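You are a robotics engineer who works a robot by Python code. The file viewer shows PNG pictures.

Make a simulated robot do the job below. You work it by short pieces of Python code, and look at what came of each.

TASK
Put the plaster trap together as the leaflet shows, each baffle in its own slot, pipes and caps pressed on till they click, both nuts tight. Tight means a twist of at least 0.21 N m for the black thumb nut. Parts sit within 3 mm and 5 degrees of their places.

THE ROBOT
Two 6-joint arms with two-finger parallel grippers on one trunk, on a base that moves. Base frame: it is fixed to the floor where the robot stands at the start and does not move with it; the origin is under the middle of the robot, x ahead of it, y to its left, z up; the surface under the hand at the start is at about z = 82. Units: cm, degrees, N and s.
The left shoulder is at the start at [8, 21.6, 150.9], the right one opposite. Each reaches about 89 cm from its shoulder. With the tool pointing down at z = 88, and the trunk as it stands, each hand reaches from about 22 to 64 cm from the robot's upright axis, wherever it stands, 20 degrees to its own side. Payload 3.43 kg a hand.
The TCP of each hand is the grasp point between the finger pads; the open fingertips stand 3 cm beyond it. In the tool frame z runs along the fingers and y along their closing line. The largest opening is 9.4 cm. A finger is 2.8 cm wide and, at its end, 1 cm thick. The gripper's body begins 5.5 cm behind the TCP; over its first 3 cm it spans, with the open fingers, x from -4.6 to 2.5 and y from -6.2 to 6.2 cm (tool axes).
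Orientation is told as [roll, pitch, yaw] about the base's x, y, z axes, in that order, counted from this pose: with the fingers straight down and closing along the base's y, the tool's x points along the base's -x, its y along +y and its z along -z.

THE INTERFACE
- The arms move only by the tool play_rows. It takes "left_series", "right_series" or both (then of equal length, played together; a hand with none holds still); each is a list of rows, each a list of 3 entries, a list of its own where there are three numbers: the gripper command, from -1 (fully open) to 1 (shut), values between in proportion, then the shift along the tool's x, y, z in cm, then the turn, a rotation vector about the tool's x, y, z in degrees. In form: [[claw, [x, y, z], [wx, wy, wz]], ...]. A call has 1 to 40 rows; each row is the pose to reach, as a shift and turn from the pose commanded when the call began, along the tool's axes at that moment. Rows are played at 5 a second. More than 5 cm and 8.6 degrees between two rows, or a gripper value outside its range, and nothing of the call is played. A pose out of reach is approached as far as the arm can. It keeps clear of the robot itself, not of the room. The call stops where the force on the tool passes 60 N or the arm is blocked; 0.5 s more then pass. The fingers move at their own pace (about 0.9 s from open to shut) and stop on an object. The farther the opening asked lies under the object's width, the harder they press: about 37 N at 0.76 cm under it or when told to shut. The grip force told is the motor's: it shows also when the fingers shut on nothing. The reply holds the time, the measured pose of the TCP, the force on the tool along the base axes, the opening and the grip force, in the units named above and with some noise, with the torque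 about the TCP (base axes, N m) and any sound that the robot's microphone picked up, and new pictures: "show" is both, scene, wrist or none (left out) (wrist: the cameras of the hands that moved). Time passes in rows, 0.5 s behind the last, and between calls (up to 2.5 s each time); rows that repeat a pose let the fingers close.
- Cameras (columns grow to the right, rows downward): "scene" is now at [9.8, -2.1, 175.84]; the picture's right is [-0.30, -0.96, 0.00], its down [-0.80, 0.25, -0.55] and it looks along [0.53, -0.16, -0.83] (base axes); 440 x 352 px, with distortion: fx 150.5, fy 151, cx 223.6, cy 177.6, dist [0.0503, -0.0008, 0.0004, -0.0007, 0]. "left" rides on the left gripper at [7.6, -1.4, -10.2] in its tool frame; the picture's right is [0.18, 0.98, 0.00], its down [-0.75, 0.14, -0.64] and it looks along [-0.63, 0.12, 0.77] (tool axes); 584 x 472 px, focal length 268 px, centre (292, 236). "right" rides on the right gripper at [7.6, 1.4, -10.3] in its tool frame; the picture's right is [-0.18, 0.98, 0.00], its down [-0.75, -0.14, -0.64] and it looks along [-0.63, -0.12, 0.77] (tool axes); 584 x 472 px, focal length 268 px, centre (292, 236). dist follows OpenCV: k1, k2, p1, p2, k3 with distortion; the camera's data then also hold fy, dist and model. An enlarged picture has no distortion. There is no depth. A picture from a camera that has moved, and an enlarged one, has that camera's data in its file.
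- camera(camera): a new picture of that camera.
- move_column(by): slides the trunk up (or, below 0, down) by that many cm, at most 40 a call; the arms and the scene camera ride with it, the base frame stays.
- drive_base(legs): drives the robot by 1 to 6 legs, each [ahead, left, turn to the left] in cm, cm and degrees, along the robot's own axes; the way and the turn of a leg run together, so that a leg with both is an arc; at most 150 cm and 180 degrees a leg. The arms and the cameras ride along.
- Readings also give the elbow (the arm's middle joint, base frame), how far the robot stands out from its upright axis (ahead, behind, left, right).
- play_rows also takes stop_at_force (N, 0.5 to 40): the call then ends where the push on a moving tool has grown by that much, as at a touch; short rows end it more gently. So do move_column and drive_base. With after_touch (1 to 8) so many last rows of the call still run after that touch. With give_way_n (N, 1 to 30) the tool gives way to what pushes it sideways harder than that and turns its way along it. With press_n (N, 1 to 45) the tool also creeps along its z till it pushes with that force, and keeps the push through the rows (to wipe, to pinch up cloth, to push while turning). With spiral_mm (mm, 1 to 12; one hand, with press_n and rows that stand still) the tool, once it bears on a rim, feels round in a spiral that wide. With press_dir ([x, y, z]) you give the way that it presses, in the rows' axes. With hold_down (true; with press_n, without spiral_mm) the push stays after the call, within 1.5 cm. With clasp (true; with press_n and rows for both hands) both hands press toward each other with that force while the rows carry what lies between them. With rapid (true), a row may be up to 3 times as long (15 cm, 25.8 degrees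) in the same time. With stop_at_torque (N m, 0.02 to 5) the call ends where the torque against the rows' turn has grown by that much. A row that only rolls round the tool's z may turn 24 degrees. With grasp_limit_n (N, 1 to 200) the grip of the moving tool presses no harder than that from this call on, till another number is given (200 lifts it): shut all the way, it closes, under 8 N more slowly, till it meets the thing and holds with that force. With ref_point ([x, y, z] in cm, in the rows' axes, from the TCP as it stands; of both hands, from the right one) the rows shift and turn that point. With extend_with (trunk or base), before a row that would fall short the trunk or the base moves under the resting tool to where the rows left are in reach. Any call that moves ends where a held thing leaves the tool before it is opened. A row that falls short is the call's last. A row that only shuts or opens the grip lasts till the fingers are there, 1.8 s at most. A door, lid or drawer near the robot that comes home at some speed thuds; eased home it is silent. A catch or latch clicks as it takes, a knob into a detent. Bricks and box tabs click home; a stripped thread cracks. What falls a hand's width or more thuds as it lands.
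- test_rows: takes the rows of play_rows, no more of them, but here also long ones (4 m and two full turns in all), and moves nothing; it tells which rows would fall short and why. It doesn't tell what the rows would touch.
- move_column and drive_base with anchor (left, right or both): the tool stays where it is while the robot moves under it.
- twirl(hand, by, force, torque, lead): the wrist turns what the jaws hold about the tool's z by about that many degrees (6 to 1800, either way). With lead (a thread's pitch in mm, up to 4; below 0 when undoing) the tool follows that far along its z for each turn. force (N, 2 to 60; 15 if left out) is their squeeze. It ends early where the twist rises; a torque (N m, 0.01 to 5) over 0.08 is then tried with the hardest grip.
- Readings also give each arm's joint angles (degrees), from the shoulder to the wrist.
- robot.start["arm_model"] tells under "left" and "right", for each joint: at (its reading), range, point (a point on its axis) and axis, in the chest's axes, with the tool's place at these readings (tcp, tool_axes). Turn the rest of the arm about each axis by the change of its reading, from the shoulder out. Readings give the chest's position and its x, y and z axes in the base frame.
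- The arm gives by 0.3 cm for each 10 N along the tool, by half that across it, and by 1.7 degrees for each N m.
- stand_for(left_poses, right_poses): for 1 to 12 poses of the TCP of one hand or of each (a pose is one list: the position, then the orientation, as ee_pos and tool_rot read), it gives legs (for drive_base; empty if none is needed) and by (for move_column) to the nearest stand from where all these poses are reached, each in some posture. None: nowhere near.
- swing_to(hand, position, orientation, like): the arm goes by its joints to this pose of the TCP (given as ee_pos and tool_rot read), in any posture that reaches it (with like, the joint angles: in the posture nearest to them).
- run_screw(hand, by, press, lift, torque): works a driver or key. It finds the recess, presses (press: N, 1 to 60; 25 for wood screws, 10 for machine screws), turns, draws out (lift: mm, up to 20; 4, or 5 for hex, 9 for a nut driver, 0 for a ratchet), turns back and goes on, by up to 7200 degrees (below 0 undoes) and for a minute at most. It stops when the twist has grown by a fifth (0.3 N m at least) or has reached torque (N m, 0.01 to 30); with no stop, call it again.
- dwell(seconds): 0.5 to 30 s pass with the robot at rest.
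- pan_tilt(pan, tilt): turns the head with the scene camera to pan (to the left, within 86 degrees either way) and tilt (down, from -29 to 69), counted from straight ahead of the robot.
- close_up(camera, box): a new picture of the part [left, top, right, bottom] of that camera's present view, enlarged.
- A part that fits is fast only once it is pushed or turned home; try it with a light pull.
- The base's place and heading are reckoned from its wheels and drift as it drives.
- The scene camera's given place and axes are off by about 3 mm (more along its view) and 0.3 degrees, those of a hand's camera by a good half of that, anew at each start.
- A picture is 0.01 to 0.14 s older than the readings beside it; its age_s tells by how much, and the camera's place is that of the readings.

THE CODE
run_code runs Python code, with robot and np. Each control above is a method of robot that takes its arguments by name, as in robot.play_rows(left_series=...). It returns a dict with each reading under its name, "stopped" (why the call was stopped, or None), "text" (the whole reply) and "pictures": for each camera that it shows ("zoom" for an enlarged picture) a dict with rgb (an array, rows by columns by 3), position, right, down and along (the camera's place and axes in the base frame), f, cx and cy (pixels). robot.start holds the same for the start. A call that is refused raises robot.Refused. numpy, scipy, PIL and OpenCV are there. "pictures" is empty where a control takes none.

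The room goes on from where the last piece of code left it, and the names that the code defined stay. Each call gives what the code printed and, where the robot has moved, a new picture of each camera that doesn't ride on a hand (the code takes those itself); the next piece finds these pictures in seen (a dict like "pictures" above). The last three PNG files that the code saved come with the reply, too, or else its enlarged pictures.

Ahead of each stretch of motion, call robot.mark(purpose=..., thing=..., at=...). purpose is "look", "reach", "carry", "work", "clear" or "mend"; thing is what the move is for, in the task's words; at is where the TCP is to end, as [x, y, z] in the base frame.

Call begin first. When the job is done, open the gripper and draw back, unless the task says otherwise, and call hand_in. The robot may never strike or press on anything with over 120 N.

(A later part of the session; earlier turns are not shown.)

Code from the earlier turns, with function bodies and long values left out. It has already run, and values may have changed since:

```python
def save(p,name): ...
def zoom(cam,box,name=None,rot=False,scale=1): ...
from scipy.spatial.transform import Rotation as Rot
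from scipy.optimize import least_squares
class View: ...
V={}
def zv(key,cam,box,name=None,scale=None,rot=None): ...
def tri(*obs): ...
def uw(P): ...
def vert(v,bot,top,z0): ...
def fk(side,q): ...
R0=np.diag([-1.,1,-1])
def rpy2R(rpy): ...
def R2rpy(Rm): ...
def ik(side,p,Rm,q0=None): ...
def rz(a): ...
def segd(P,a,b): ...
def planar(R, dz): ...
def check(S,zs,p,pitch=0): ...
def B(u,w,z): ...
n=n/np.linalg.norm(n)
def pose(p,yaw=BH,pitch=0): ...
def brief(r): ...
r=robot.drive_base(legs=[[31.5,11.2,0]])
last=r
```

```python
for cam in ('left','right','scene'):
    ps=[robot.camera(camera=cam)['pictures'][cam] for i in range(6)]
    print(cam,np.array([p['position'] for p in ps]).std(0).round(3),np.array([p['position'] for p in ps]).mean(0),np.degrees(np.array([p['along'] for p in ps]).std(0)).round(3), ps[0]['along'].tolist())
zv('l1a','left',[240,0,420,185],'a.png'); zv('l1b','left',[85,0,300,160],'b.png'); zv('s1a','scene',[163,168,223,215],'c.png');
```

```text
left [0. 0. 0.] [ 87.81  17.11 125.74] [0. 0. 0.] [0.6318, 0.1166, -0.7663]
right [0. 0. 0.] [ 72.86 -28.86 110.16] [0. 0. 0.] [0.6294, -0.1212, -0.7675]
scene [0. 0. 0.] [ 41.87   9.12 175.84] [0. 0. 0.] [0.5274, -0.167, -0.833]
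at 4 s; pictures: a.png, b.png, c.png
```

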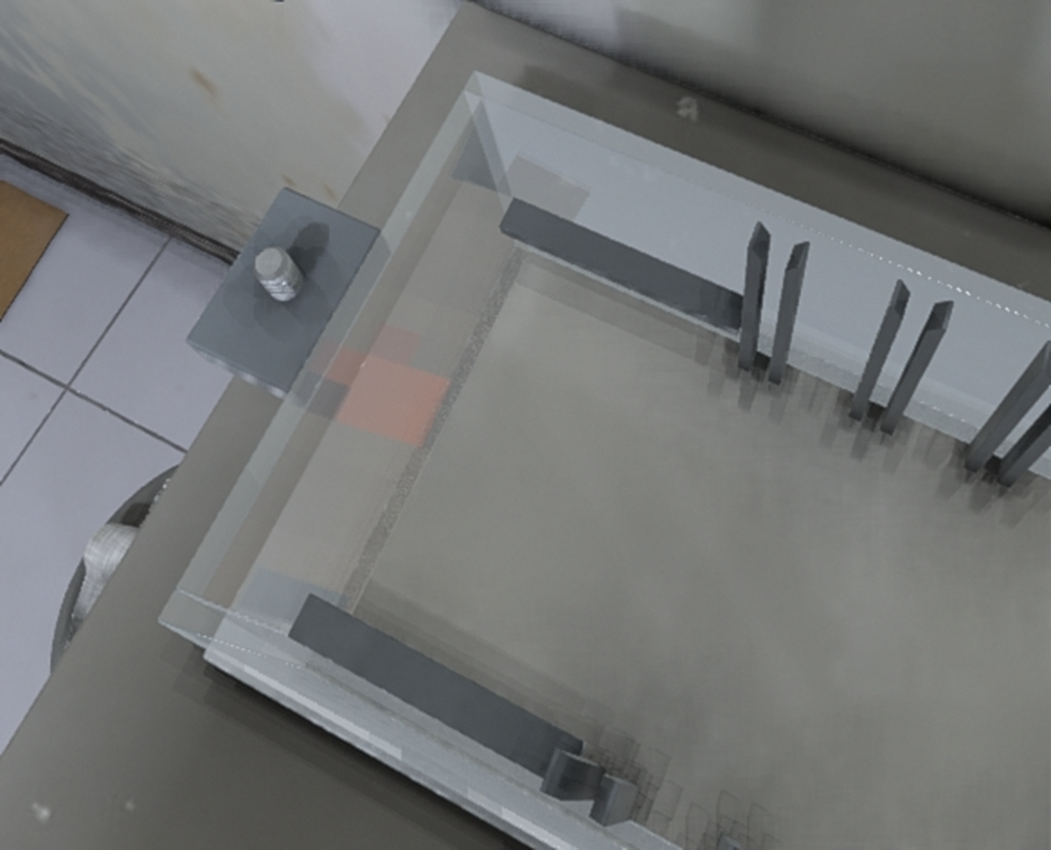

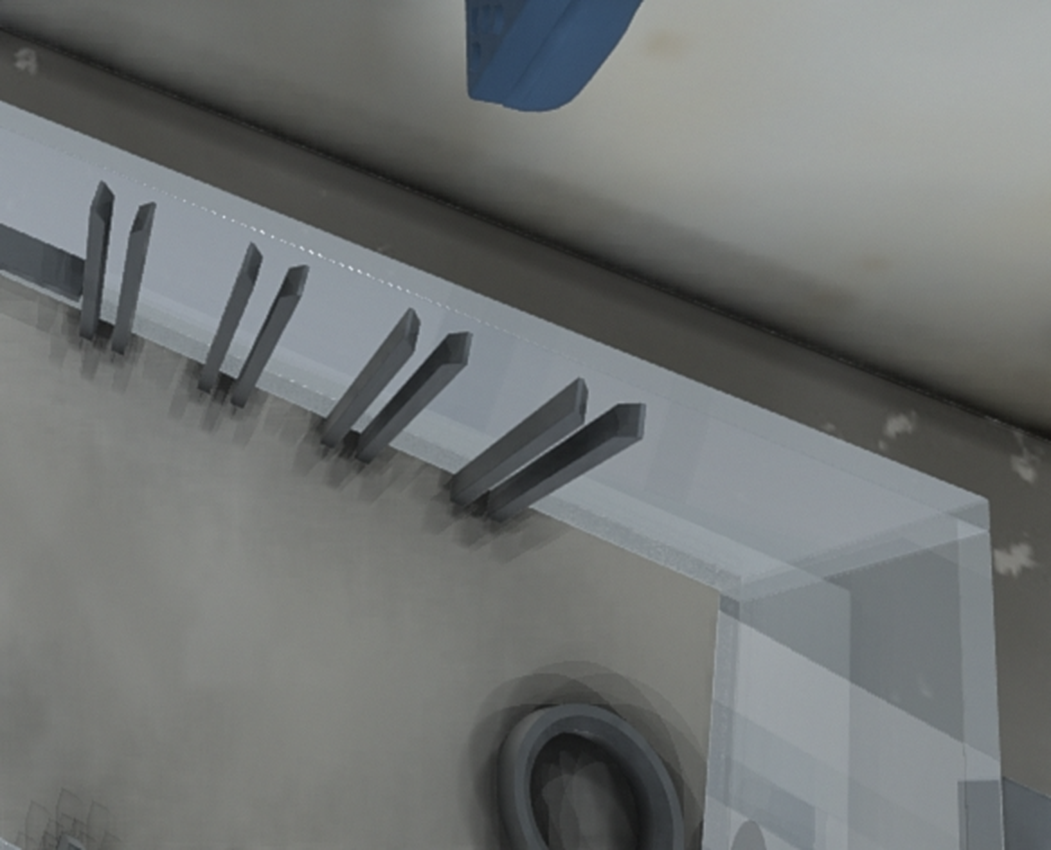

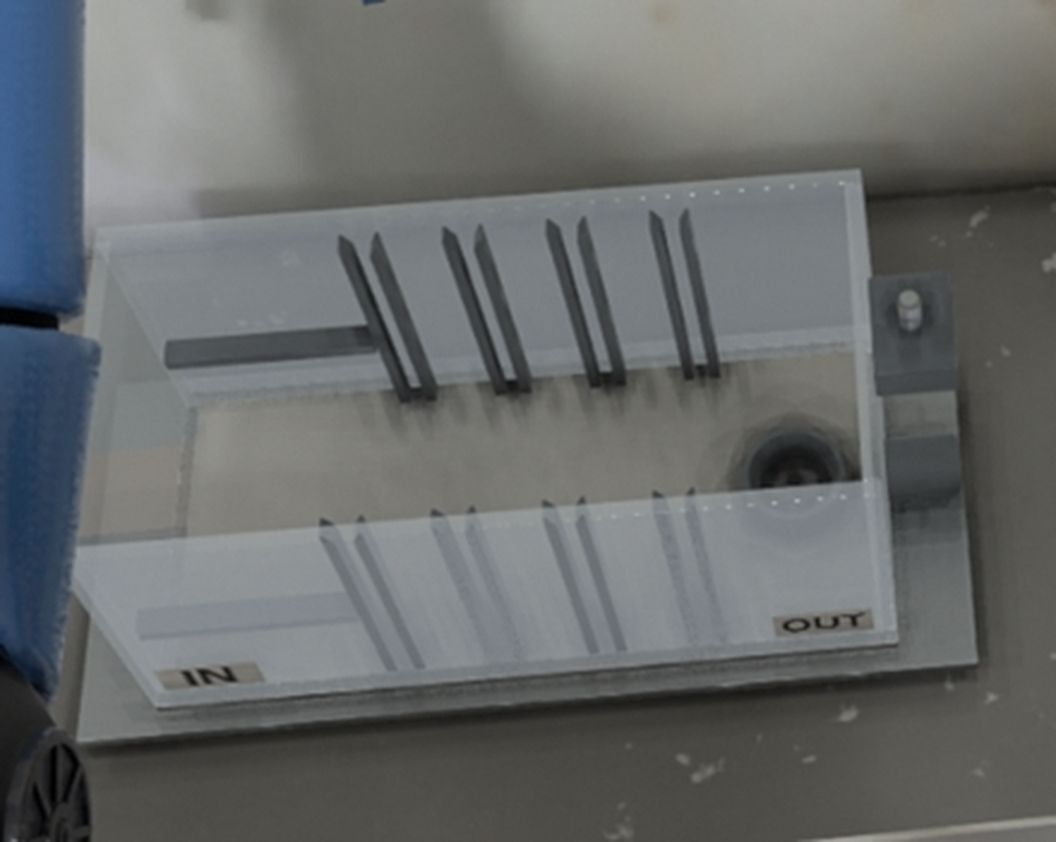

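```python
def show_tri(name,*o):
    P,e=tri(*o); print(name,uw(P),e); return P
show_tri('FL',('l1a',476,72),('s1a',97,228))
show_tri('FR',('l1b',988,498),('s1a',861,169))
show_tri('FR s-s',('s_tank',762,133),('s1a',861,169))
for a,b in zip([(105,182),(154,203),(254,243),(306,266),(413,309),(470,333),(583,379),(643,404)],[(343,234),(376,232),(447,227),(481,224),(551,220),(584,217),(653,211),(686,209)]):
    show_tri('rib',('l1b',*a),('s1a',*b))
show_tri('studI',('l1a',272,264),('s_tank',127,253))
show_tri('studO s-s',('s1a',909,296),('s_tank',782,205))
show_tri('studO l-s',('s1a',909,296),('l_tank',899,287))
show_tri('rib4 bot l-l',('l1b',478,513),('l_tank',673,382))
show_tri('rib1 bot l-l',('l1b',103,345),('l_tank',450,316))
show_tri('rib1 neartop l-l',('l1a',575,795),('l_tank',310,284))
show_tri('leafTR s-s',('s1',708,387),('s_all',509,335))
show_tri('gfar r-s',('r1',258,508),('s1',709,259))
show_tri('gfar r-l',('r1',258,508),('l_baf',642,82))
show_tri('gfar s-s',('s_parts',273,114),('s1',709,259))
zv('r1a','right',[190,0,530,200],'a.png'); zv('s1b','scene',[236,172,286,225],'b.png'); zv('s1c','scene',[236,205,286,258],'c.png');
```

```text
FL [92.87 50.39 93.52] [0.42 0.42]
FR [92.53 22.73 95.92] [0.32 0.32]
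FR s-s [92.35 23.05 95.41] [0.23 0.23]
rib [91.62 41.19 94.66] [0.42 0.42]
rib [91.5  39.94 94.93] [0.45 0.45]
rib [91.59 37.49 94.93] [0.41 0.41]
rib [91.51 36.25 95.14] [0.39 0.39]
rib [91.63 33.82 95.02] [0.38 0.38]
rib [91.55 32.61 95.25] [0.39 0.39]
rib [91.67 30.19 95.21] [0.36 0.36]
rib [91.65 29.   95.3 ] [0.38 0.38]
studI [85.67 51.62 95.69] [0.59 0.59]
studO s-s [86.12 21.39 96.76] [0.16 0.16]
studO l-s [86.34 20.91 96.6 ] [0.36 0.36]
rib4 bot l-l [91.62 29.01 82.93] [0.05 0.05]
rib1 bot l-l [91.35 40.25 82.79] [0.04 0.04]
rib1 neartop l-l [80.16 39.89 94.49] [0.05 0.05]
leafTR s-s [ 63.38   6.15 108.68] [0.11 0.11]
gfar r-s [86.46  0.4  93.52] [0.26 0.26]
gfar r-l [86.09 -0.27 94.59] [0.08 0.08]
gfar s-s [85.47  0.73 94.6 ] [0.07 0.07]
at 4 s; pictures: a.png, b.png, c.png
```

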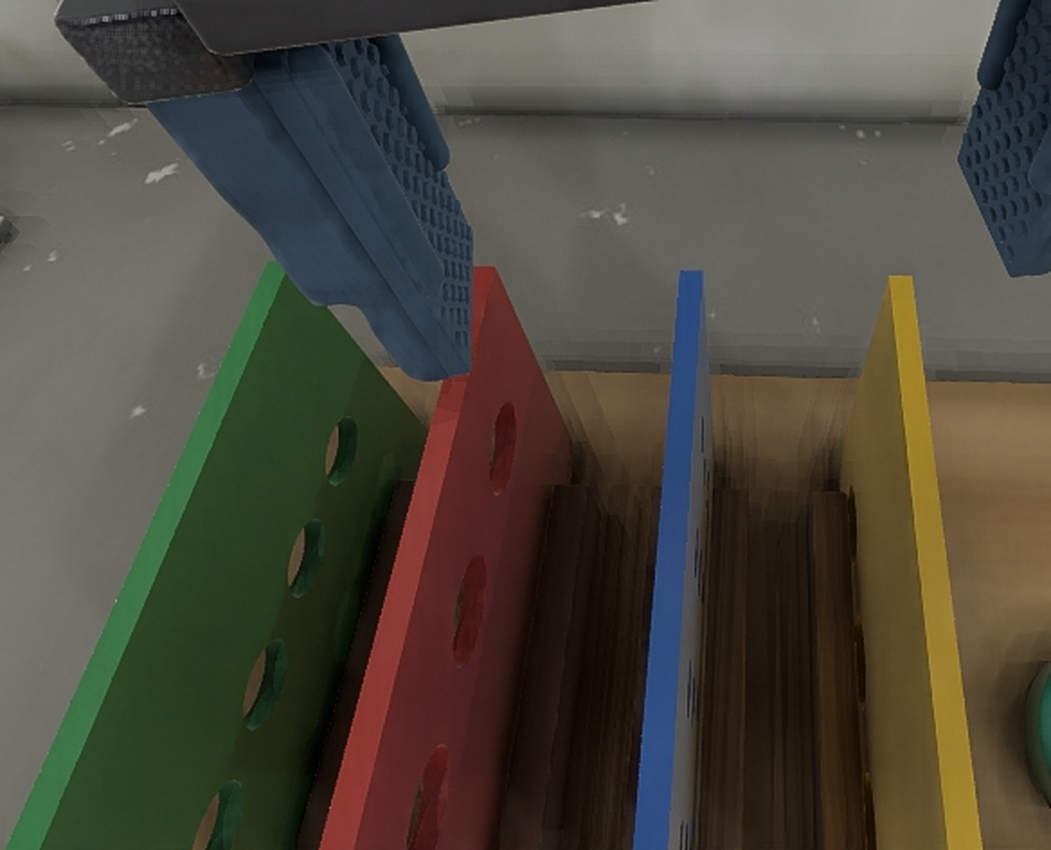

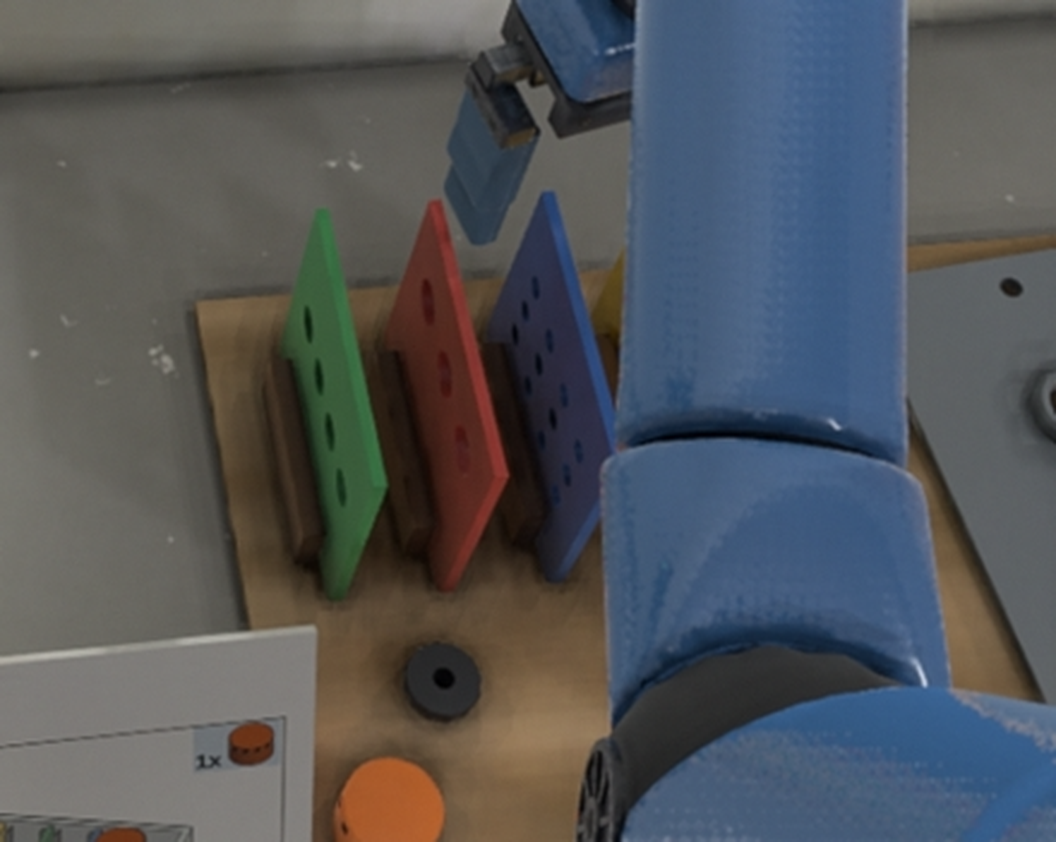

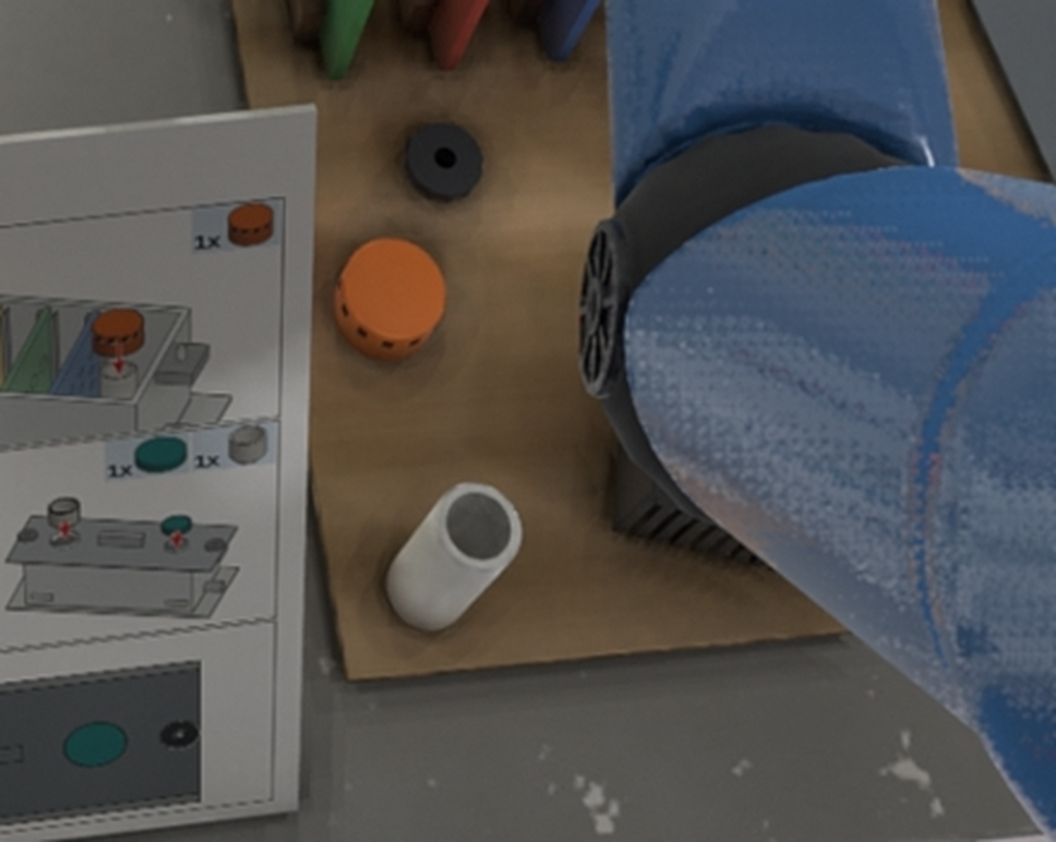

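```python
for z in (94.3,94.6):
  for nm,a,b in [('g',(276,263),(29,850)),('r',(486,268),(339,850)),('b',(692,271),(651,850)),('y',(901,276),(964,850))]:
    A=uw(V['r1a'].atz(*a,z)); Bq=uw(V['r1a'].atz(*b,z)); print(z,nm,A,Bq,np.degrees(np.arctan2(A[1]-Bq[1],A[0]-Bq[0])).round(2))
# bundle adjustment
ST={}  # view -> (camera, station, base stand)
for k in ('s_tank','s_parts','s_lid','s_all','s_leaf'): ST[k]=('scene','s0',0)
for k in ('l_tank','l_baf','l0'): ST[k]=('left','l0',0)
for k in ('r_lid','r_bas'): ST[k]=('right','r0',0)
for k in ('s1','s1a','s1b','s1c'): ST[k]=('scene','s1',1)
for k in ('l1','l1a','l1b'): ST[k]=('left','l1',1)
for k in ('r1','r1a'): ST[k]=('right','r1',1)
OBS={'nutR':[('s_parts',710,485),('r_lid',177,257)],
'lidNL':[('s_lid',448,680),('r_lid',387,722)],
'lidFL':[('s_lid',256,146),('r1',805,611)],
'lidholeO':[('s_lid',378,149),('r1',937,629),('s1b',1011,287)],
'teal':[('s_parts',659,319),('r1',757,790)],
'gfar':[('s_parts',273,114),('l_baf',642,82),('r1a',276,263),('s1b',322,210)],'gnear':[('s_parts',286,292),('l_baf',697,512),('s1b',380,487)],
'rfar':[('s_parts',361,108),('l_baf',849,141),('r1a',486,268),('s1b',435,201)],'rnear':[('s_parts',378,287),('l_baf',955,599),('s1b',501,477)],
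'bfar':[('s_parts',447,102),('r1a',692,271),('s1b',548,192)],'yfar':[('s_parts',533,98),('r1a',901,276)],
'leafTR':[('s_all',509,335),('l_baf',1015,695),('s1b',316,627)],
'studO':[('s_tank',782,205),('l_tank',899,287),('s1a',909,296)],
'studI':[('l1a',272,264),('s_tank',127,253)],
'orange':[('s_parts',309,546),('r_bas',219,195),('s1c',393,290)],
'nutL':[('s_parts',365,468),('s1c',445,158)],
'pipe':[('s_parts',314,651),('s1c',478,526)],
'basNL':[('s_parts',467,655),('r_bas',181,463)],'basFL':[('s_parts',499,532),('r_bas',459,184)],'basNR':[('s_parts',715,705),('r_bas',662,692)],
'boardFL':[('s_parts',216,227),('l_baf',291,200),('s1b',197,301)],'boardNL':[('s_parts',254,808),('s1c',349,678)],
'plateFR':[('s_tank',866,285),('l_tank',897,418),('r1',102,481)],
'FL':[('l1a',476,72),('s1a',97,228)],'FR':[('l1b',988,498),('s1a',861,169),('s_tank',762,133)],
'rib4bot':[('l1b',478,513),('l_tank',673,382),('s1a',701,378)],'rib1bot':[('l1b',103,345),('l_tank',450,316),('s1a',418,401)],
'NRbot':[('l_tank',748,643),('s1a',897,644)]}
for i,(a,b) in enumerate(zip([(105,182),(154,203),(254,243),(306,266),(413,309),(470,333),(583,379),(643,404)],[(343,234),(376,232),(447,227),(481,224),(551,220),(584,217),(653,211),(686,209)])):
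    OBS['fr%d'%i]=[('l1b',*a),('s1a',*b)]
for i,(a,b) in enumerate(zip([(294,280),(328,288),(387,306),(421,315),(484,334),(519,343),(584,365),(621,375)],[(324,519),(362,516),(434,510),(472,507),(546,501),(583,497),(656,491),(692,488)])):
    OBS['nr%d'%i]=[('l_tank',*a),('s1a',*b)]
REFSTAND=1
def bundle(OBS,verbose=True,extra=None):
    names=list(OBS); cams=['scene','left','right']; sts=sorted({ST[o[0]][1] for n_ in names for o in OBS[n_]}); bases=sorted({ST[o[0]][2] for n_ in names for o in OBS[n_]}-{REFSTAND})
    P0=np.array([tri(*OBS[k])[0] for k in names])
    nc,ns,nb=18,6*len(sts),3*len(bases)
    def corr(x,key):
        cam,st,b=ST[key]; v=V[key]; c=x[6*cams.index(cam):][:6]; s=x[nc+6*sts.index(st):][:6] if st in sts else np.zeros(6)
        sg=-1 if cam!='scene' else 1
        Rc=np.array([sg*v.r,sg*v.d,v.a]).T
        pos=v.pos+Rc@c[:3]+s[:3]; Rr=Rot.from_rotvec(np.radians(Rc@c[3:]+s[3:])).as_matrix()
        if b!=REFSTAND and b in bases:
            d=x[nc+ns+3*bases.index(b):][:3]; Rb=rz(d[2]); c0=np.array([30.,10,0]); pos=c0+Rb@(pos-c0)+[d[0],d[1],0]; Rr=Rb@Rr
        return pos,Rr
    def res(x):
        out=[]; Ps=x[nc+ns+nb:].reshape(-1,3); C={}
        for k,P in zip(names,Ps):
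            for key,u,w in OBS[k]:
                if key not in C: C[key]=corr(x,key)
                pos,Rr=C[key]; v=V[key]; q=v.pos+Rr.T@(P-pos); out+=list((v.proj(q)-[u,w])/1.5)
        for i,cam in enumerate(cams):
            sp,sr=(0.3,0.3) if cam=='scene' else (0.17,0.17)
            out+=list(x[6*i:6*i+3]/sp)+list(x[6*i+3:6*i+6]/sr)
        for i in range(len(sts)): out+=list(x[nc+6*i:nc+6*i+3]/0.07)+list(x[nc+6*i+3:nc+6*i+6]/0.12)
        out+=list(x[nc+ns:nc+ns+nb]/0.35)
        if extra: out+=list(extra(dict(zip(names,Ps))))
        return np.array(out)
    s=least_squares(res,np.r_[np.zeros(nc+ns+nb),P0.ravel()],loss='soft_l1',f_scale=2)
    x=s.x; Ps=dict(zip(names,x[nc+ns+nb:].reshape(-1,3)))
    if verbose:
        print('rms',np.sqrt(np.mean(s.fun**2)))
        for i,c in enumerate(cams): print(c,x[6*i:6*i+6])
        print('base',x[nc+ns:nc+ns+nb])
        j=0
        for k in names:
            m=2*len(OBS[k]); print('%-9s'%k,uw(Ps[k]),np.abs(s.fun[j:j+m]).max().round(1)); j+=m
    return Ps,x,(lambda key: corr(x,key))
def extra(P):
    g=[P[k][2] for k in ('gfar','gnear','rfar','rnear','bfar','yfar')]; r_=[P[k][2] for k in P if k[:2] in('fr','nr')]
    return np.r_[(g-np.mean(g))/0.04,(r_-np.mean(r_))/0.05,(P['FL'][2]-P['FR'][2])/0.04,(P['studI'][2]-P['studO'][2])/0.05,(P['boardFL'][2]-P['boardNL'][2])/0.05]
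PT,X,CORR=bundle(OBS,extra=extra)
```

```text
94.3 g [86.32 -0.02 94.3 ] [76.7  -0.38 94.3 ] 2.15
94.3 r [86.42 -4.63 94.3 ] [76.93 -4.84 94.3 ] 1.24
94.3 b [86.57 -9.12 94.3 ] [77.16 -9.32 94.3 ] 1.27
94.3 y [ 86.68 -13.63  94.3 ] [ 77.39 -13.82  94.3 ] 1.16
94.6 g [86.15 -0.22 94.6 ] [76.72 -0.57 94.6 ] 2.15
94.6 r [86.26 -4.75 94.6 ] [76.94 -4.95 94.6 ] 1.24
94.6 b [86.41 -9.14 94.6 ] [77.17 -9.35 94.6 ] 1.27
94.6 y [ 86.51 -13.57  94.6 ] [ 77.39 -13.76  94.6 ] 1.16
rms 0.4238164470629195
scene [ 0.04  0.05  0.05  0.25  0.34 -0.1 ]
left [ 0.05 -0.    0.1  -0.11  0.15  0.04]
right [-0.06  0.04 -0.1  -0.   -0.13 -0.06]
base [ 0.14 -0.03 -0.13]
nutR      [ 68.53 -21.7   84.27] 0.2
lidNL     [ 54.74 -29.44  83.35] 0.8
lidFL     [ 87.55 -25.6   83.38] 0.4
lidholeO  [ 86.89 -32.27  83.51] 0.3
teal      [ 79.35 -20.55  84.32] 0.3
gfar      [86.27 -0.14 94.37] 0.6
gnear     [74.4  -0.44 94.38] 1.3
rfar      [86.43 -4.71 94.33] 0.6
rnear     [74.52 -4.96 94.39] 1.6
bfar      [86.55 -9.23 94.37] 0.2
yfar      [ 86.66 -13.75  94.37] 0.9
leafTR    [ 63.87   5.51 108.48] 0.4
studO     [86.99 20.71 96.22] 0.8
studI     [85.74 50.93 96.23] 0.2
orange    [65.33 -0.84 85.43] 0.7
nutL      [70.68 -4.   84.21] 0.2
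pipe      [55.37 -0.69 92.81] 0.7
basNL     [56.96 -7.88 88.77] 0.3
basFL     [ 63.72 -10.04  88.81] 1.8
basNR     [ 53.42 -18.95  89.12] 1.5
boardFL   [88.93  3.31 82.39] 1.1
boardNL   [52.72  2.41 82.39] 0.9
plateFR   [94.42 19.39 82.29] 0.6
FL        [92.32 49.58 95.04] 0.9
FR        [93.2  22.31 95.04] 0.7
rib4bot   [91.64 29.25 83.16] 1.4
rib1bot   [91.37 40.42 83.03] 0.9
NRbot     [79.68 21.88 83.47] 0.4
fr0       [91.99 41.03 94.34] 0.2
fr1       [92.01 39.81 94.35] 0.6
fr2       [92.11 37.34 94.33] 0.7
fr3       [92.12 36.1  94.34] 0.3
fr4       [92.21 33.63 94.32] 1.1
fr5       [92.23 32.38 94.34] 0.3
fr6       [92.33 29.92 94.33] 0.6
fr7       [92.35 28.68 94.35] 0.2
nr0       [80.53 40.7  94.34] 0.8
nr1       [80.61 39.41 94.34] 0.3
nr2       [80.67 37.02 94.35] 0.2
nr3       [80.73 35.73 94.35] 0.5
nr4       [80.79 33.28 94.35] 0.7
nr5       [80.88 32.02 94.35] 0.7
nr6       [80.92 29.57 94.34] 0.6
nr7       [80.98 28.31 94.34] 0.4
at 4 s; pictures: none, as the robot has not moved
```

```python
from scipy.interpolate import PchipInterpolator
from scipy.ndimage import gaussian_filter1d
BH=np.degrees(np.arctan2(n[1],n[0])); RB=rz(BH)
def ori(yaw,pitch=0,roll=0):
    # yaw in the bench frame; pitch>0: fingers lean forward (away from the camera side)
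    return rz(BH+yaw)@Rot.from_euler('y',-pitch,degrees=True).as_matrix()@Rot.from_euler('x',roll,degrees=True).as_matrix()@R0
CMD={'right':[np.array([80.58,-30.28,99.97]),rz(-0.27)@R0,-1.0],'left':[np.array([95.37,18.54,115.55]),rz(-0.27)@R0,-1.0]}
def gw(wd): return float(np.clip(1-wd/4.7,-1,1))
def traj(side,wps,v=16,om=35,smooth=1.5,nrows=None,start=None):
    """wps: (pos[base], R or None, grip or None); returns list of (p,R,g) with eased ends"""
    p0,R0_,g0=start or CMD[side]; P=[p0]; Rs=[R0_]; G=[g0]
    for w in wps:
        P.append(np.array(w[0],float)); Rs.append(Rs[-1] if len(w)<2 or w[1] is None else w[1]); G.append(G[-1] if len(w)<3 or w[2] is None else w[2])
    tt=[0]
    for i in range(1,len(P)):
        ang=np.degrees(Rot.from_matrix(Rs[i-1].T@Rs[i]).magnitude()); tt.append(tt[-1]+max(np.linalg.norm(P[i]-P[i-1])/v,ang/om,0.05))
    tt=np.array(tt); Tt=tt[-1]
    rv=np.array([Rot.from_matrix(R0_.T@x).as_rotvec() for x in Rs])
    dense=np.linspace(0,Tt,400); X_=np.c_[np.array(P),rv,G]
    D=np.array([np.interp(dense,tt,X_[:,j]) for j in range(7)]).T
    if smooth>0 and len(P)>2:
        sg=min(smooth/v/Tt*400,60); pad=int(4*sg)+2; pad=min(pad,399)
        E=np.r_[2*D[0]-D[pad:0:-1],D,2*D[-1]-D[-2:-pad-2:-1]]; D=gaussian_filter1d(E,sg,axis=0)[pad:-pad]
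    N=nrows or int(np.ceil(Tt*5+2)); ra=min(0.5,2.0/N)
    s=np.arange(1,N+1)/N; vm=1/(1-ra)
    e=np.where(s<ra,vm*s*s/(2*ra),np.where(s>1-ra,1-vm*(1-s)**2/(2*ra),vm*(s-ra/2)))
    out=[]
    for x in e:
        d=np.array([np.interp(x*Tt,dense,D[:,j]) for j in range(7)])
        out.append((d[:3],R0_@Rot.from_rotvec(d[3:6]).as_matrix(),float(np.clip(d[6],-1,1))))
    out[-1]=(P[-1],Rs[-1],G[-1]); return out
def rows(side,tr):
    p0,R_,g=CMD[side]
    return [[float(g_),[float(x) for x in R_.T@(p-p0)],[float(x) for x in np.degrees(Rot.from_matrix(R_.T@Rm).as_rotvec())]] for p,Rm,g_ in tr]
LS=np.array([[48.9+15*s-0.026*(w-5.3),w,82.4+26.2*s] for s in np.linspace(0,1,31) for w in np.arange(5.3,48.2,0.7)])
def chest():
    return np.array(last['chest position'],float),np.array(last['chest axes'],float).T
def clear(side,tr,dchest=(0,0,0),every=1,verbose=True):
    cp,cR=chest(); cp=cp+np.array(dchest); q=np.array(last[side+'_joint angles'],float); out=[]
    for i,(p,Rm,g) in list(enumerate(tr))[::-1][::every][::-1]:
        q,e=ik(side,cR.T@(p-cp),cR.T@Rm,q); P,Rt=fk(side,q); P=np.array([uw(cp+cR@x) for x in P]); Rt=RB.T@cR@Rt
        F0=P[5]+(P[4]-P[5])*31.8/np.linalg.norm(P[4]-P[5])
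        cf=min(segd(LS,F0,P[5])-4.2,segd(LS,P[3],P[3]+1e-3)-5.7,segd(LS,P[1],P[3])-5.7)
        L=(LS-P[7])@Rt
        def box(lo,hi): return np.linalg.norm(np.maximum(np.maximum(np.array(lo)-L,L-np.array(hi)),0),axis=1).min()
        cg=min(segd(LS,P[5],P[7]-Rt[:,2]*12)-4.4,box([-4.8,-6.4,-13],[3,6.4,-5.5]),box([2,-2.5,-17],[10.5,3.8,-8.5]),box([-1.5,-6.4,-5.5],[1.5,6.4,3]))
        out.append([i,e,cf,cg,np.linalg.norm(P[5]-P[1]),q[3],q[4],q[5],q[6]])
    out=np.array(out)
    if verbose: print(side,'rows',len(tr),'ik err %.2f'%out[:,1].max(),'arm clear %.1f (row %d)'%(out[:,2].min(),out[out[:,2].argmin(),0]),'hand clear %.1f'%out[:,3].min(),'ext %.1f'%out[:,4].max(),'wrist %.0f'%out[:,7].min(),'roll %.0f..%.0f'%(out[:,8].min(),out[:,8].max()))
    return out
def play(right=None,left=None,test=False,**kw):
    global last
    a={}
    if right and left:
        N=max(len(right),len(left)); right=right+[right[-1]]*(N-len(right)); left=left+[left[-1]]*(N-len(left))
    if right: a['right_series']=rows('right',right)
    if left: a['left_series']=rows('left',left)
    if test:
        r=robot.test_rows(**a); print(r['text']); return r
    r=robot.play_rows(**a,**kw); last=r
    for side,tr in (('right',right),('left',left)):
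        if not tr: continue
        m=np.array(r[side+'_ee_pos'],float); Rm=rpy2R(r[side+'_tool_rot'])
        p,Rc,g=tr[-1]
        print(side,'at',uw(m),'off',uw(m-p),'rot off',np.degrees(RB.T@Rot.from_matrix(Rm@Rc.T).as_rotvec()))
        if r['stopped'] or 'press_n' in kw or np.linalg.norm(m-p)>0.5: CMD[side]=[m,Rm if (r['stopped'] and np.degrees(Rot.from_matrix(Rm@Rc.T).magnitude())>1) else Rc,g]
        else: CMD[side]=[np.array(p),Rc,g]
    rep(r); return r
def rep(r):
    print('t',r['clock'],'stop',r['stopped'],'F(u,w,z)',uw(np.array(r['right_ft_force'])),'T',uw(np.array(r['right_wrist_torque'])),'grip',r['right_gripper_width'],r['right_gripper_force'],'q',r['right_joint angles'],'chest z',r['chest position'][2])
    for line in r['text'].split('\n'):
        if not any(line.startswith(s) for s in ('clock','left_ee','left_tool','left_ft','left_wrist','left_grip','left_joint','left_elb','right_ee','right_tool','right_ft_force:','right_wrist_torque:','right_grip','right_joint','right_elb','trunk travel','robot x','stands','chest','head pan')): print('  >',line)
# left hand parking
RL=ori(-66,32); cam=B(73,71,118); pL=cam-RL@np.array([7.6,-1.4,-10.2]); print(uw(pL))
tl=traj('left',[(pL,RL)],om=30); clear('left',tl); play(left=tl,test=True)
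SL={1:(86.28,40.24),2:(86.41,36.55),3:(86.53,32.83),4:(86.65,29.12)}
for s_,pk in ((3,(80.33,-0.29)),(1,(80.47,-4.83)),(4,(80.6,-9.36)),(2,(80.72,-13.88))):
    for pt in (0,5,10,15,20):
        Rg=ori(1.6,pt); st=[B(*pk,94.6),Rg,1]
        tr=traj('right',[(B(*pk,99.5),),(B(pk[0]+4,pk[1]+4,104),),(B(86.5,14,109),),(B(*SL[s_],108.5),),(B(*SL[s_],95.2),)],start=st)
        print(s_,pt,end=' '); clear('right',[tuple(st)]+tr,every=2)
```

```text
[ 79.1   60.74 113.38]
left rows 17 ik err 0.00 arm clear 8.7 (row 5) hand clear 13.9 ext 58.6 wrist -115 roll -85..13
every row is in reach
3 0 right rows 21 ik err 0.12 arm clear 3.1 (row 0) hand clear 6.2 ext 66.3 wrist -115 roll -1..35
3 5 right rows 21 ik err 0.00 arm clear 3.1 (row 0) hand clear 5.0 ext 65.1 wrist -112 roll -1..36
3 10 right rows 21 ik err 0.00 arm clear 3.1 (row 0) hand clear 3.8 ext 64.0 wrist -108 roll -2..38
3 15 right rows 21 ik err 0.00 arm clear 3.1 (row 0) hand clear 2.8 ext 63.1 wrist -104 roll -2..40
3 20 right rows 21 ik err 0.00 arm clear 2.8 (row 20) hand clear 2.5 ext 62.3 wrist -99 roll -2..42
1 0 right rows 25 ik err 1.32 arm clear 4.0 (row 8) hand clear 8.9 ext 68.4 wrist -115 roll -8..40
1 5 right rows 25 ik err 0.48 arm clear 4.1 (row 10) hand clear 8.1 ext 68.4 wrist -112 roll -8..43
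1 10 right rows 25 ik err 0.00 arm clear 4.3 (row 10) hand clear 7.5 ext 68.0 wrist -108 roll -9..46
1 15 right rows 25 ik err 0.00 arm clear 4.6 (row 10) hand clear 7.0 ext 67.1 wrist -104 roll -9..48
1 20 right rows 25 ik err 0.00 arm clear 4.9 (row 10) hand clear 6.6 ext 66.4 wrist -99 roll -10..50
4 0 right rows 22 ik err 0.31 arm clear 4.0 (row 9) hand clear 12.2 ext 64.6 wrist -115 roll -14..31
4 5 right rows 22 ik err 0.00 arm clear 4.1 (row 11) hand clear 11.1 ext 63.4 wrist -112 roll -15..33
4 10 right rows 22 ik err 0.00 arm clear 3.4 (row 21) hand clear 10.2 ext 62.3 wrist -108 roll -16..34
4 15 right rows 22 ik err 0.00 arm clear 2.6 (row 21) hand clear 8.8 ext 61.3 wrist -104 roll -16..36
4 20 right rows 22 ik err 0.00 arm clear 1.9 (row 21) hand clear 7.7 ext 60.5 wrist -99 roll -18..38
2 0 right rows 26 ik err 0.25 arm clear 4.0 (row 11) hand clear 12.8 ext 68.2 wrist -115 roll -20..38
2 5 right rows 26 ik err 0.00 arm clear 4.1 (row 11) hand clear 11.6 ext 67.0 wrist -112 roll -21..40
2 10 right rows 26 ik err 0.00 arm clear 4.3 (row 11) hand clear 10.1 ext 66.0 wrist -108 roll -22..41
2 15 right rows 26 ik err 0.00 arm clear 4.6 (row 13) hand clear 8.8 ext 65.1 wrist -104 roll -23..43
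2 20 right rows 26 ik err 0.00 arm clear 4.1 (row 25) hand clear 7.7 ext 64.3 wrist -99 roll -25..46
at 4 s; pictures: scene
```

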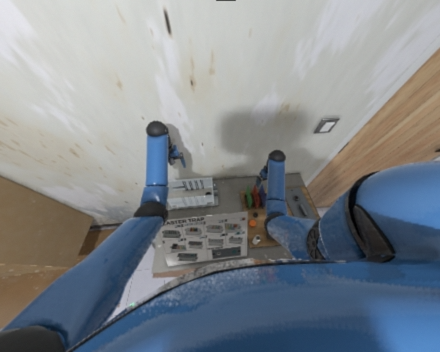

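```python
Rg=ori(1.4,5)
tr=traj('right',[(B(79.9,-0.3,99.4),Rg,gw(2.6))],nrows=len(tl))
clear('right',tr,every=3)
robot.mark(purpose='reach',thing='green baffle',at=tr[-1][0].tolist())
r=play(right=tr,left=tl)
zv('r2','right',[130,0,470,275],'a.png'); zv('l2','left',[0,0,584,472],'b.png');
```

```text
right rows 17 ik err 0.00 arm clear 4.8 (row 16) hand clear 5.0 ext 54.1 wrist -103 roll -24..-1
right at [79.83 -0.34 99.33] off [-0.07 -0.04 -0.07] rot off [ 0.1  -0.2  -0.21]
left at [ 79.11  60.81 113.44] off [0.01 0.07 0.06] rot off [-0.22 -0.   -0.17]
t 8.6 stop None F(u,w,z) [0.03 0.32 0.4 ] T [ 0.01 -0.02 -0.01] grip 2.57 0.0 q [13.6, 2.4, 0.0, 103.4, 0.3, -100.6, -1.2] chest z 150.77
  > left joints allow a turn about the tool's z of: [80.0, -250.0]
  > right joints allow a turn about the tool's z of: [170.0, -170.0]
at 9 s; pictures: scene, a.png, b.png
```

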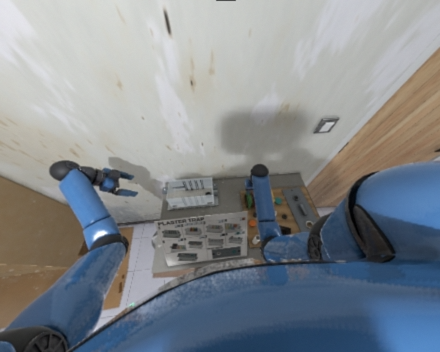

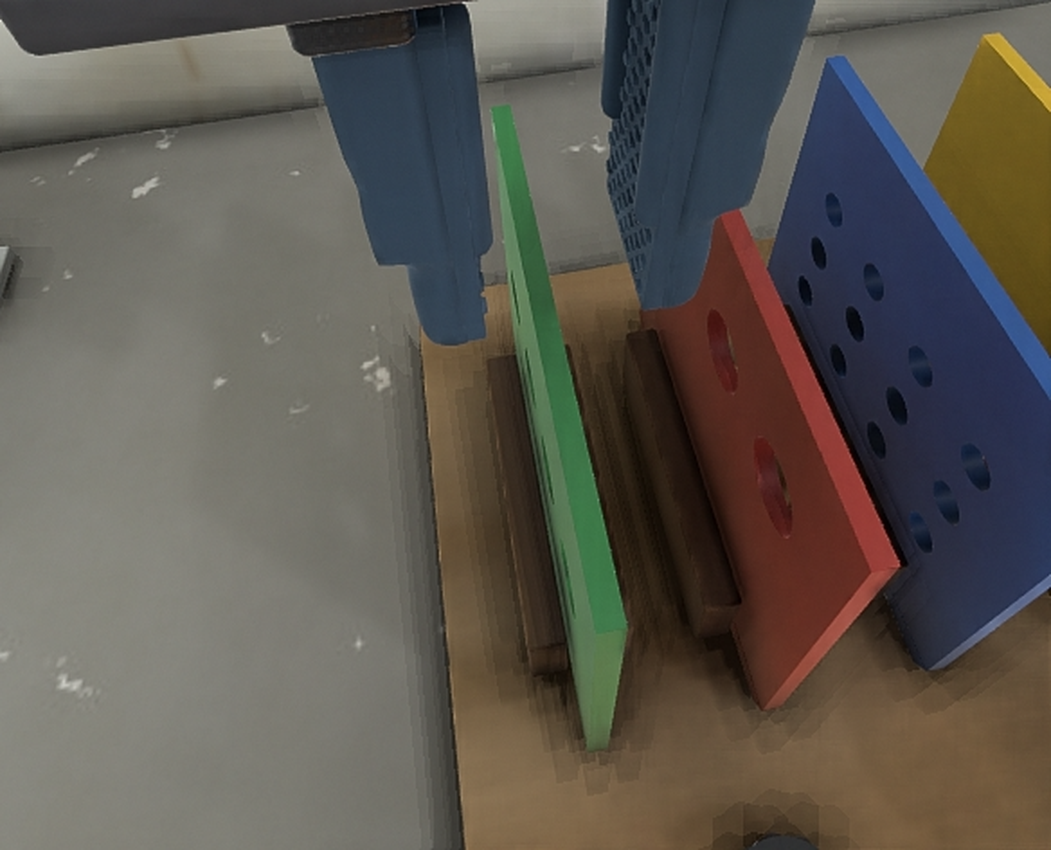

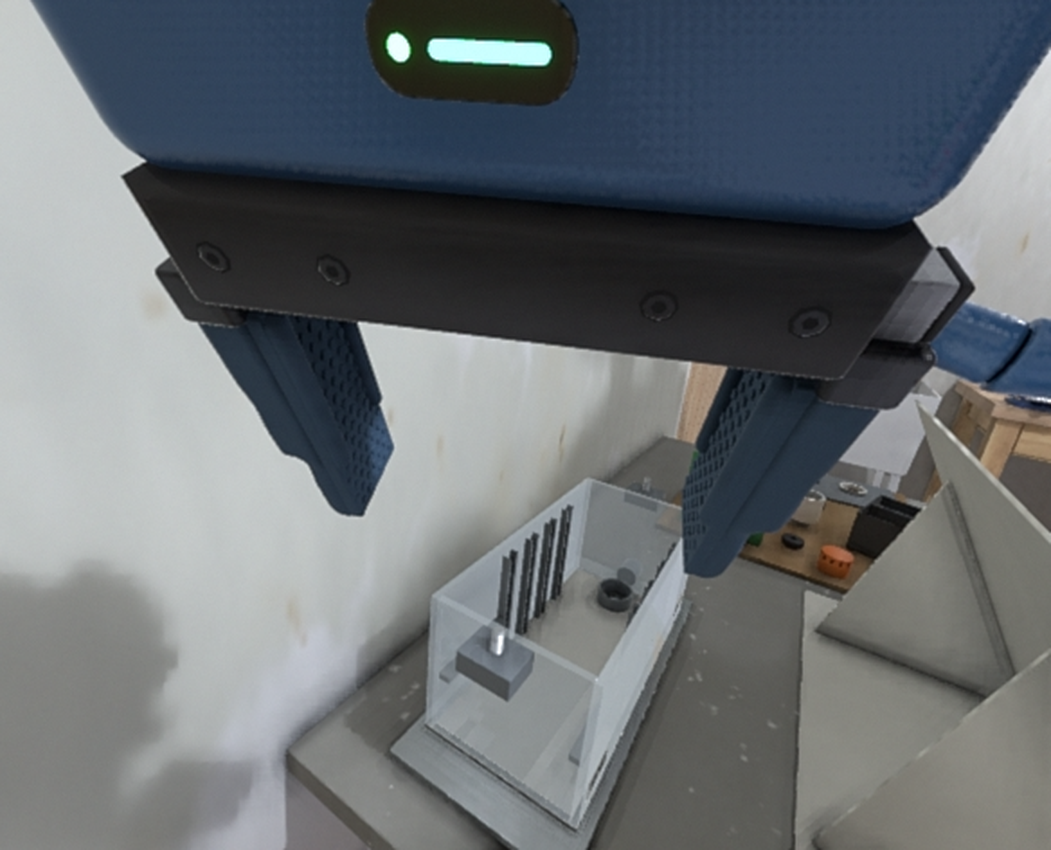

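```python
zv('l2a','left',[195,115,315,215],'a.png'); zv('l2b','left',[235,65,355,165],'b.png'); zv('s2a','scene',[158,168,222,215],'c.png');
for k in ('l2','l2a','l2b'): ST[k]=('left','l2',1)
ST['s2a']=('scene','s2',1); ST['r2']=('right','r2',1)
```

```text
at 9 s; pictures: a.png, b.png, c.png
```

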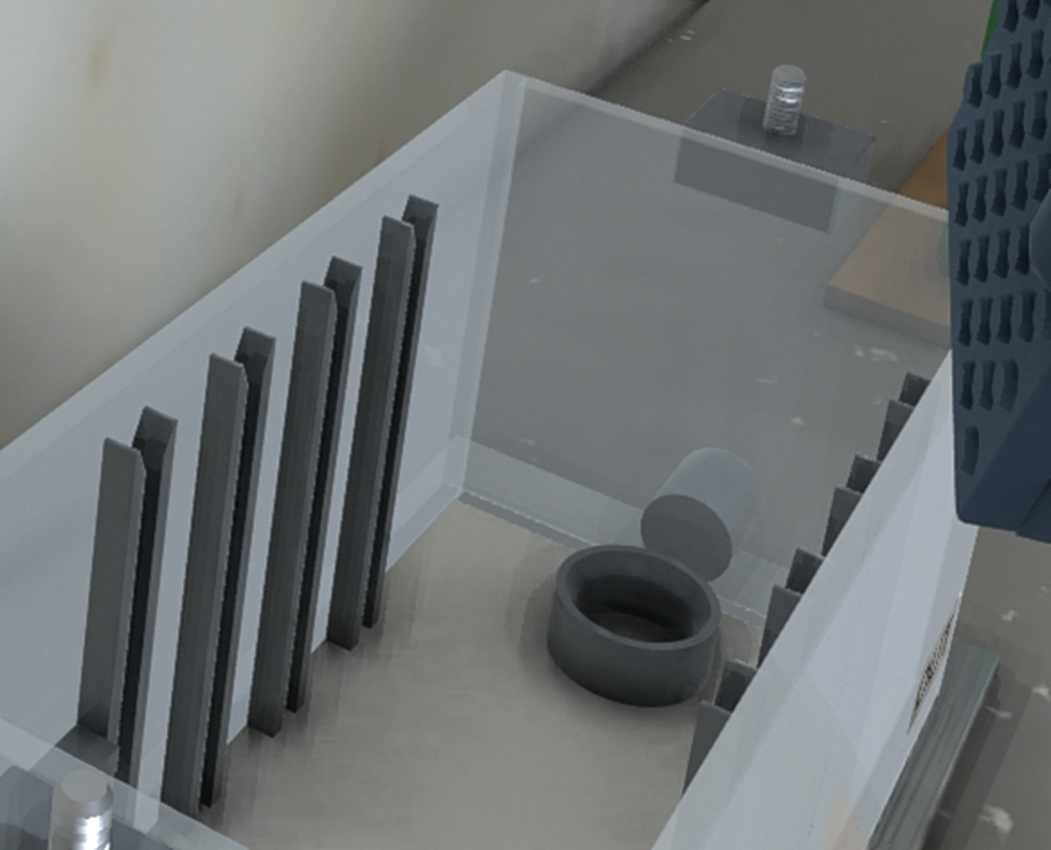

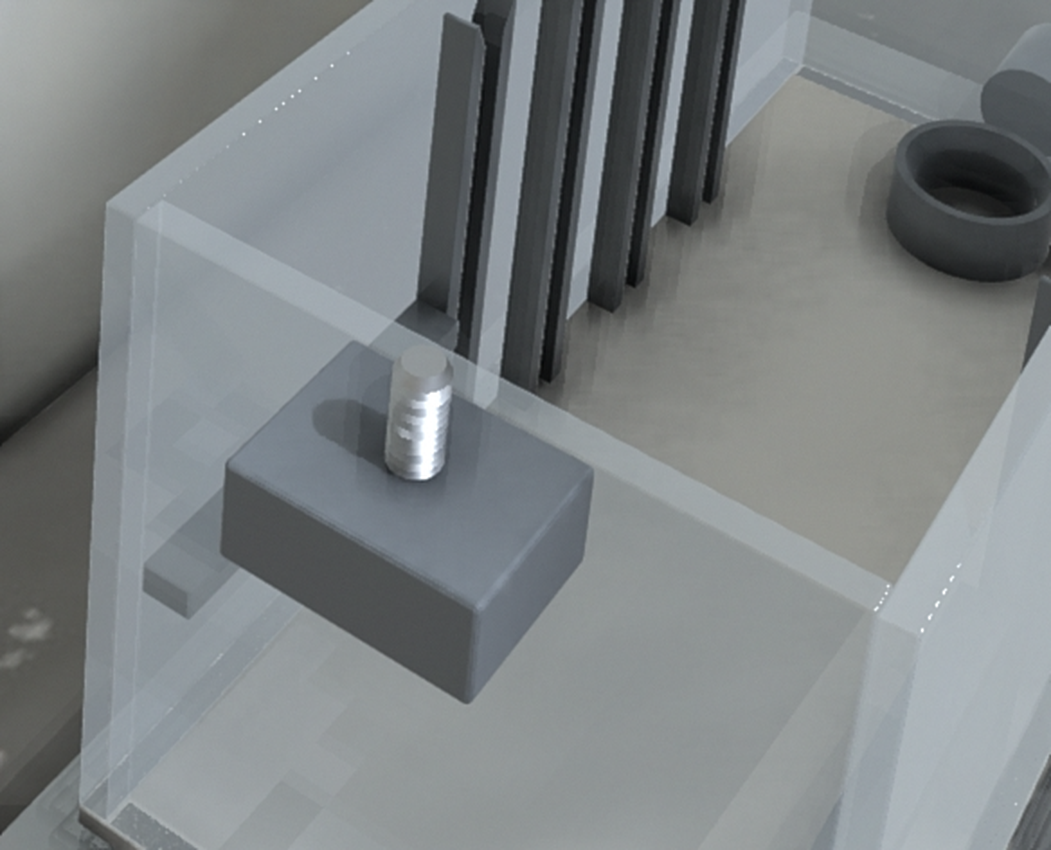

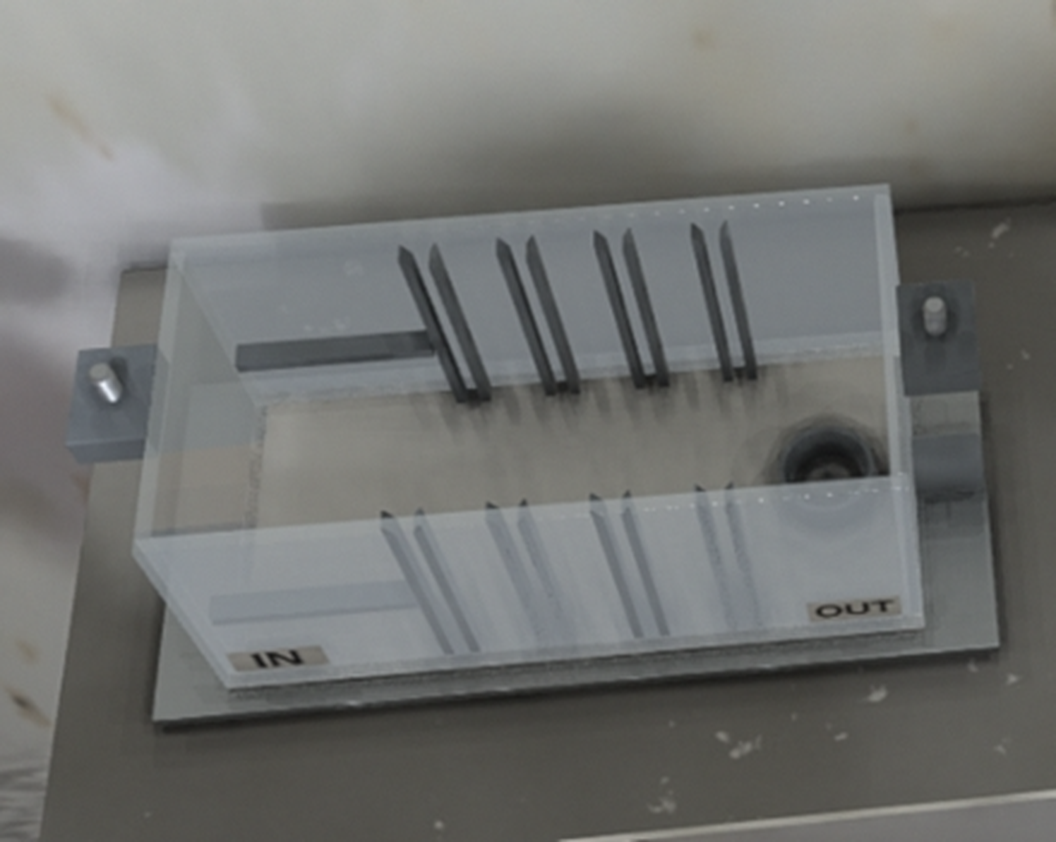

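```python
for i,p in enumerate([(107,437),(146,406),(210,353),(247,326),(303,281),(334,256),(384,216),(411,195)]): OBS['fr%d'%i].append(('l2a',*p))
for i,p in enumerate([(702,700),(726,658),(773,584),(796,547),(835,486),(855,454),(890,400),(907,373)]): OBS['nr%d'%i].append(('l2a',*p))
OBS['FR']+=[('l2a',506,70),('s2a',889,184)]
OBS['FL']+=[('l2b',107,202),('s2a',171,239)]
OBS['NL']=[('l1a',160,622),('l2b',921,633),('s2a',133,552)]
OBS['studO']+=[('l2a',789,73),('s2a',934,304)]
OBS['studI']+=[('l2b',424,362),('s2a',99,372)]
OBS['blkI_F']=[('l1a',286,187),('l2b',228,463),('s2a',78,350)]
OBS['blkI_N']=[('l1a',188,339),('l2b',477,611),('s2a',66,444)]
OBS['blkO_F']=[('l2a',724,90),('s2a',973,282)]
OBS['sock']=[('l2a',639,597),('l_tank',714,467),('s2a',828,462)]
OBS['gfar'].append(('r2',501,106)); OBS['gnear'].append(('r2',611,630)); OBS['rnear'].append(('r2',884,569)); OBS['bfar'].append(('r2',837,57)); OBS['yfar'].append(('r2',991,34))
OBS['gnearb']=[('r2',598,750),('s1b',338,598),('s_parts',293,419)]
OBS['rnearb']=[('r2',771,708),('s1b',446,589),('s_parts',379,413)]
OBS['bnearb']=[('r2',937,668),('s1b',555,580),('s_parts',463,407)]
PT,X,CORR=bundle(OBS,extra=extra)
v=V['l2a']; 
print('rib depth',np.linalg.norm(v.atz(107,437,94.3)-v.atz(139,451,94.3)))
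```

```text
rms 0.5077507884228528
scene [ 0.12 -0.12  0.31  0.18  0.38  0.02]
left [-0.15 -0.04 -0.01 -0.13  0.12  0.03]
right [-0.1   0.07 -0.24 -0.01 -0.09  0.03]
base [ 0.3   0.07 -0.2 ]
nutR      [ 68.48 -21.62  84.51] 0.0
lidNL     [ 54.75 -29.31  83.5 ] 0.7
lidFL     [ 87.44 -25.58  83.54] 0.3
lidholeO  [ 86.77 -32.25  83.64] 0.3
teal      [ 79.26 -20.52  84.53] 0.2
gfar      [86.16 -0.23 94.61] 0.5
gnear     [74.37 -0.5  94.62] 1.5
rfar      [86.31 -4.78 94.57] 0.6
rnear     [74.47 -4.99 94.63] 1.6
bfar      [86.41 -9.27 94.61] 0.3
yfar      [ 86.53 -13.76  94.6 ] 1.2
leafTR    [ 63.92   5.43 108.61] 0.5
studO     [86.67 20.47 96.73] 1.8
studI     [85.73 50.49 96.74] 0.9
orange    [65.32 -0.87 85.74] 0.8
nutL      [70.6  -4.01 84.58] 0.1
pipe      [55.39 -0.68 93.16] 0.6
basNL     [56.99 -7.83 89.02] 0.4
basFL     [ 63.72 -10.    89.05] 1.8
basNR     [ 53.44 -18.84  89.31] 1.7
boardFL   [88.74  3.22 82.79] 1.1
boardNL   [52.77  2.41 82.79] 0.9
plateFR   [94.26 19.16 82.66] 0.4
FL        [92.37 49.29 95.18] 0.5
FR        [93.2  22.07 95.18] 1.1
rib4bot   [91.67 29.   83.3 ] 1.6
rib1bot   [91.42 40.15 83.18] 1.0
NRbot     [79.67 21.68 83.75] 0.7
fr0       [92.06 40.77 94.39] 0.7
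fr1       [92.06 39.54 94.43] 0.5
fr2       [92.19 37.09 94.38] 0.8
fr3       [92.16 35.83 94.43] 0.6
fr4       [92.28 33.37 94.37] 1.0
fr5       [92.28 32.11 94.42] 0.3
fr6       [92.38 29.66 94.39] 0.3
fr7       [92.39 28.42 94.42] 0.6
nr0       [80.69 40.47 94.41] 1.0
nr1       [80.77 39.19 94.39] 0.8
nr2       [80.83 36.79 94.41] 0.6
nr3       [80.87 35.5  94.42] 1.0
nr4       [80.94 33.08 94.39] 0.8
nr5       [80.99 31.8  94.41] 1.2
nr6       [81.04 29.37 94.39] 0.6
nr7       [81.08 28.1  94.4 ] 0.7
NL        [79.16 48.86 95.2 ] 0.8
blkI_F    [87.64 52.04 95.13] 0.9
blkI_N    [83.74 51.93 95.1 ] 0.9
blkO_F    [88.57 18.98 95.13] 0.8
sock      [86.51 25.35 84.75] 3.4
gnearb    [74.3  -0.52 84.06] 0.5
rnearb    [74.42 -4.97 83.98] 0.6
bnearb    [74.53 -9.44 83.99] 0.7
rib depth 0.6927886393134955
at 9 s; pictures: none, as the robot has not moved
```

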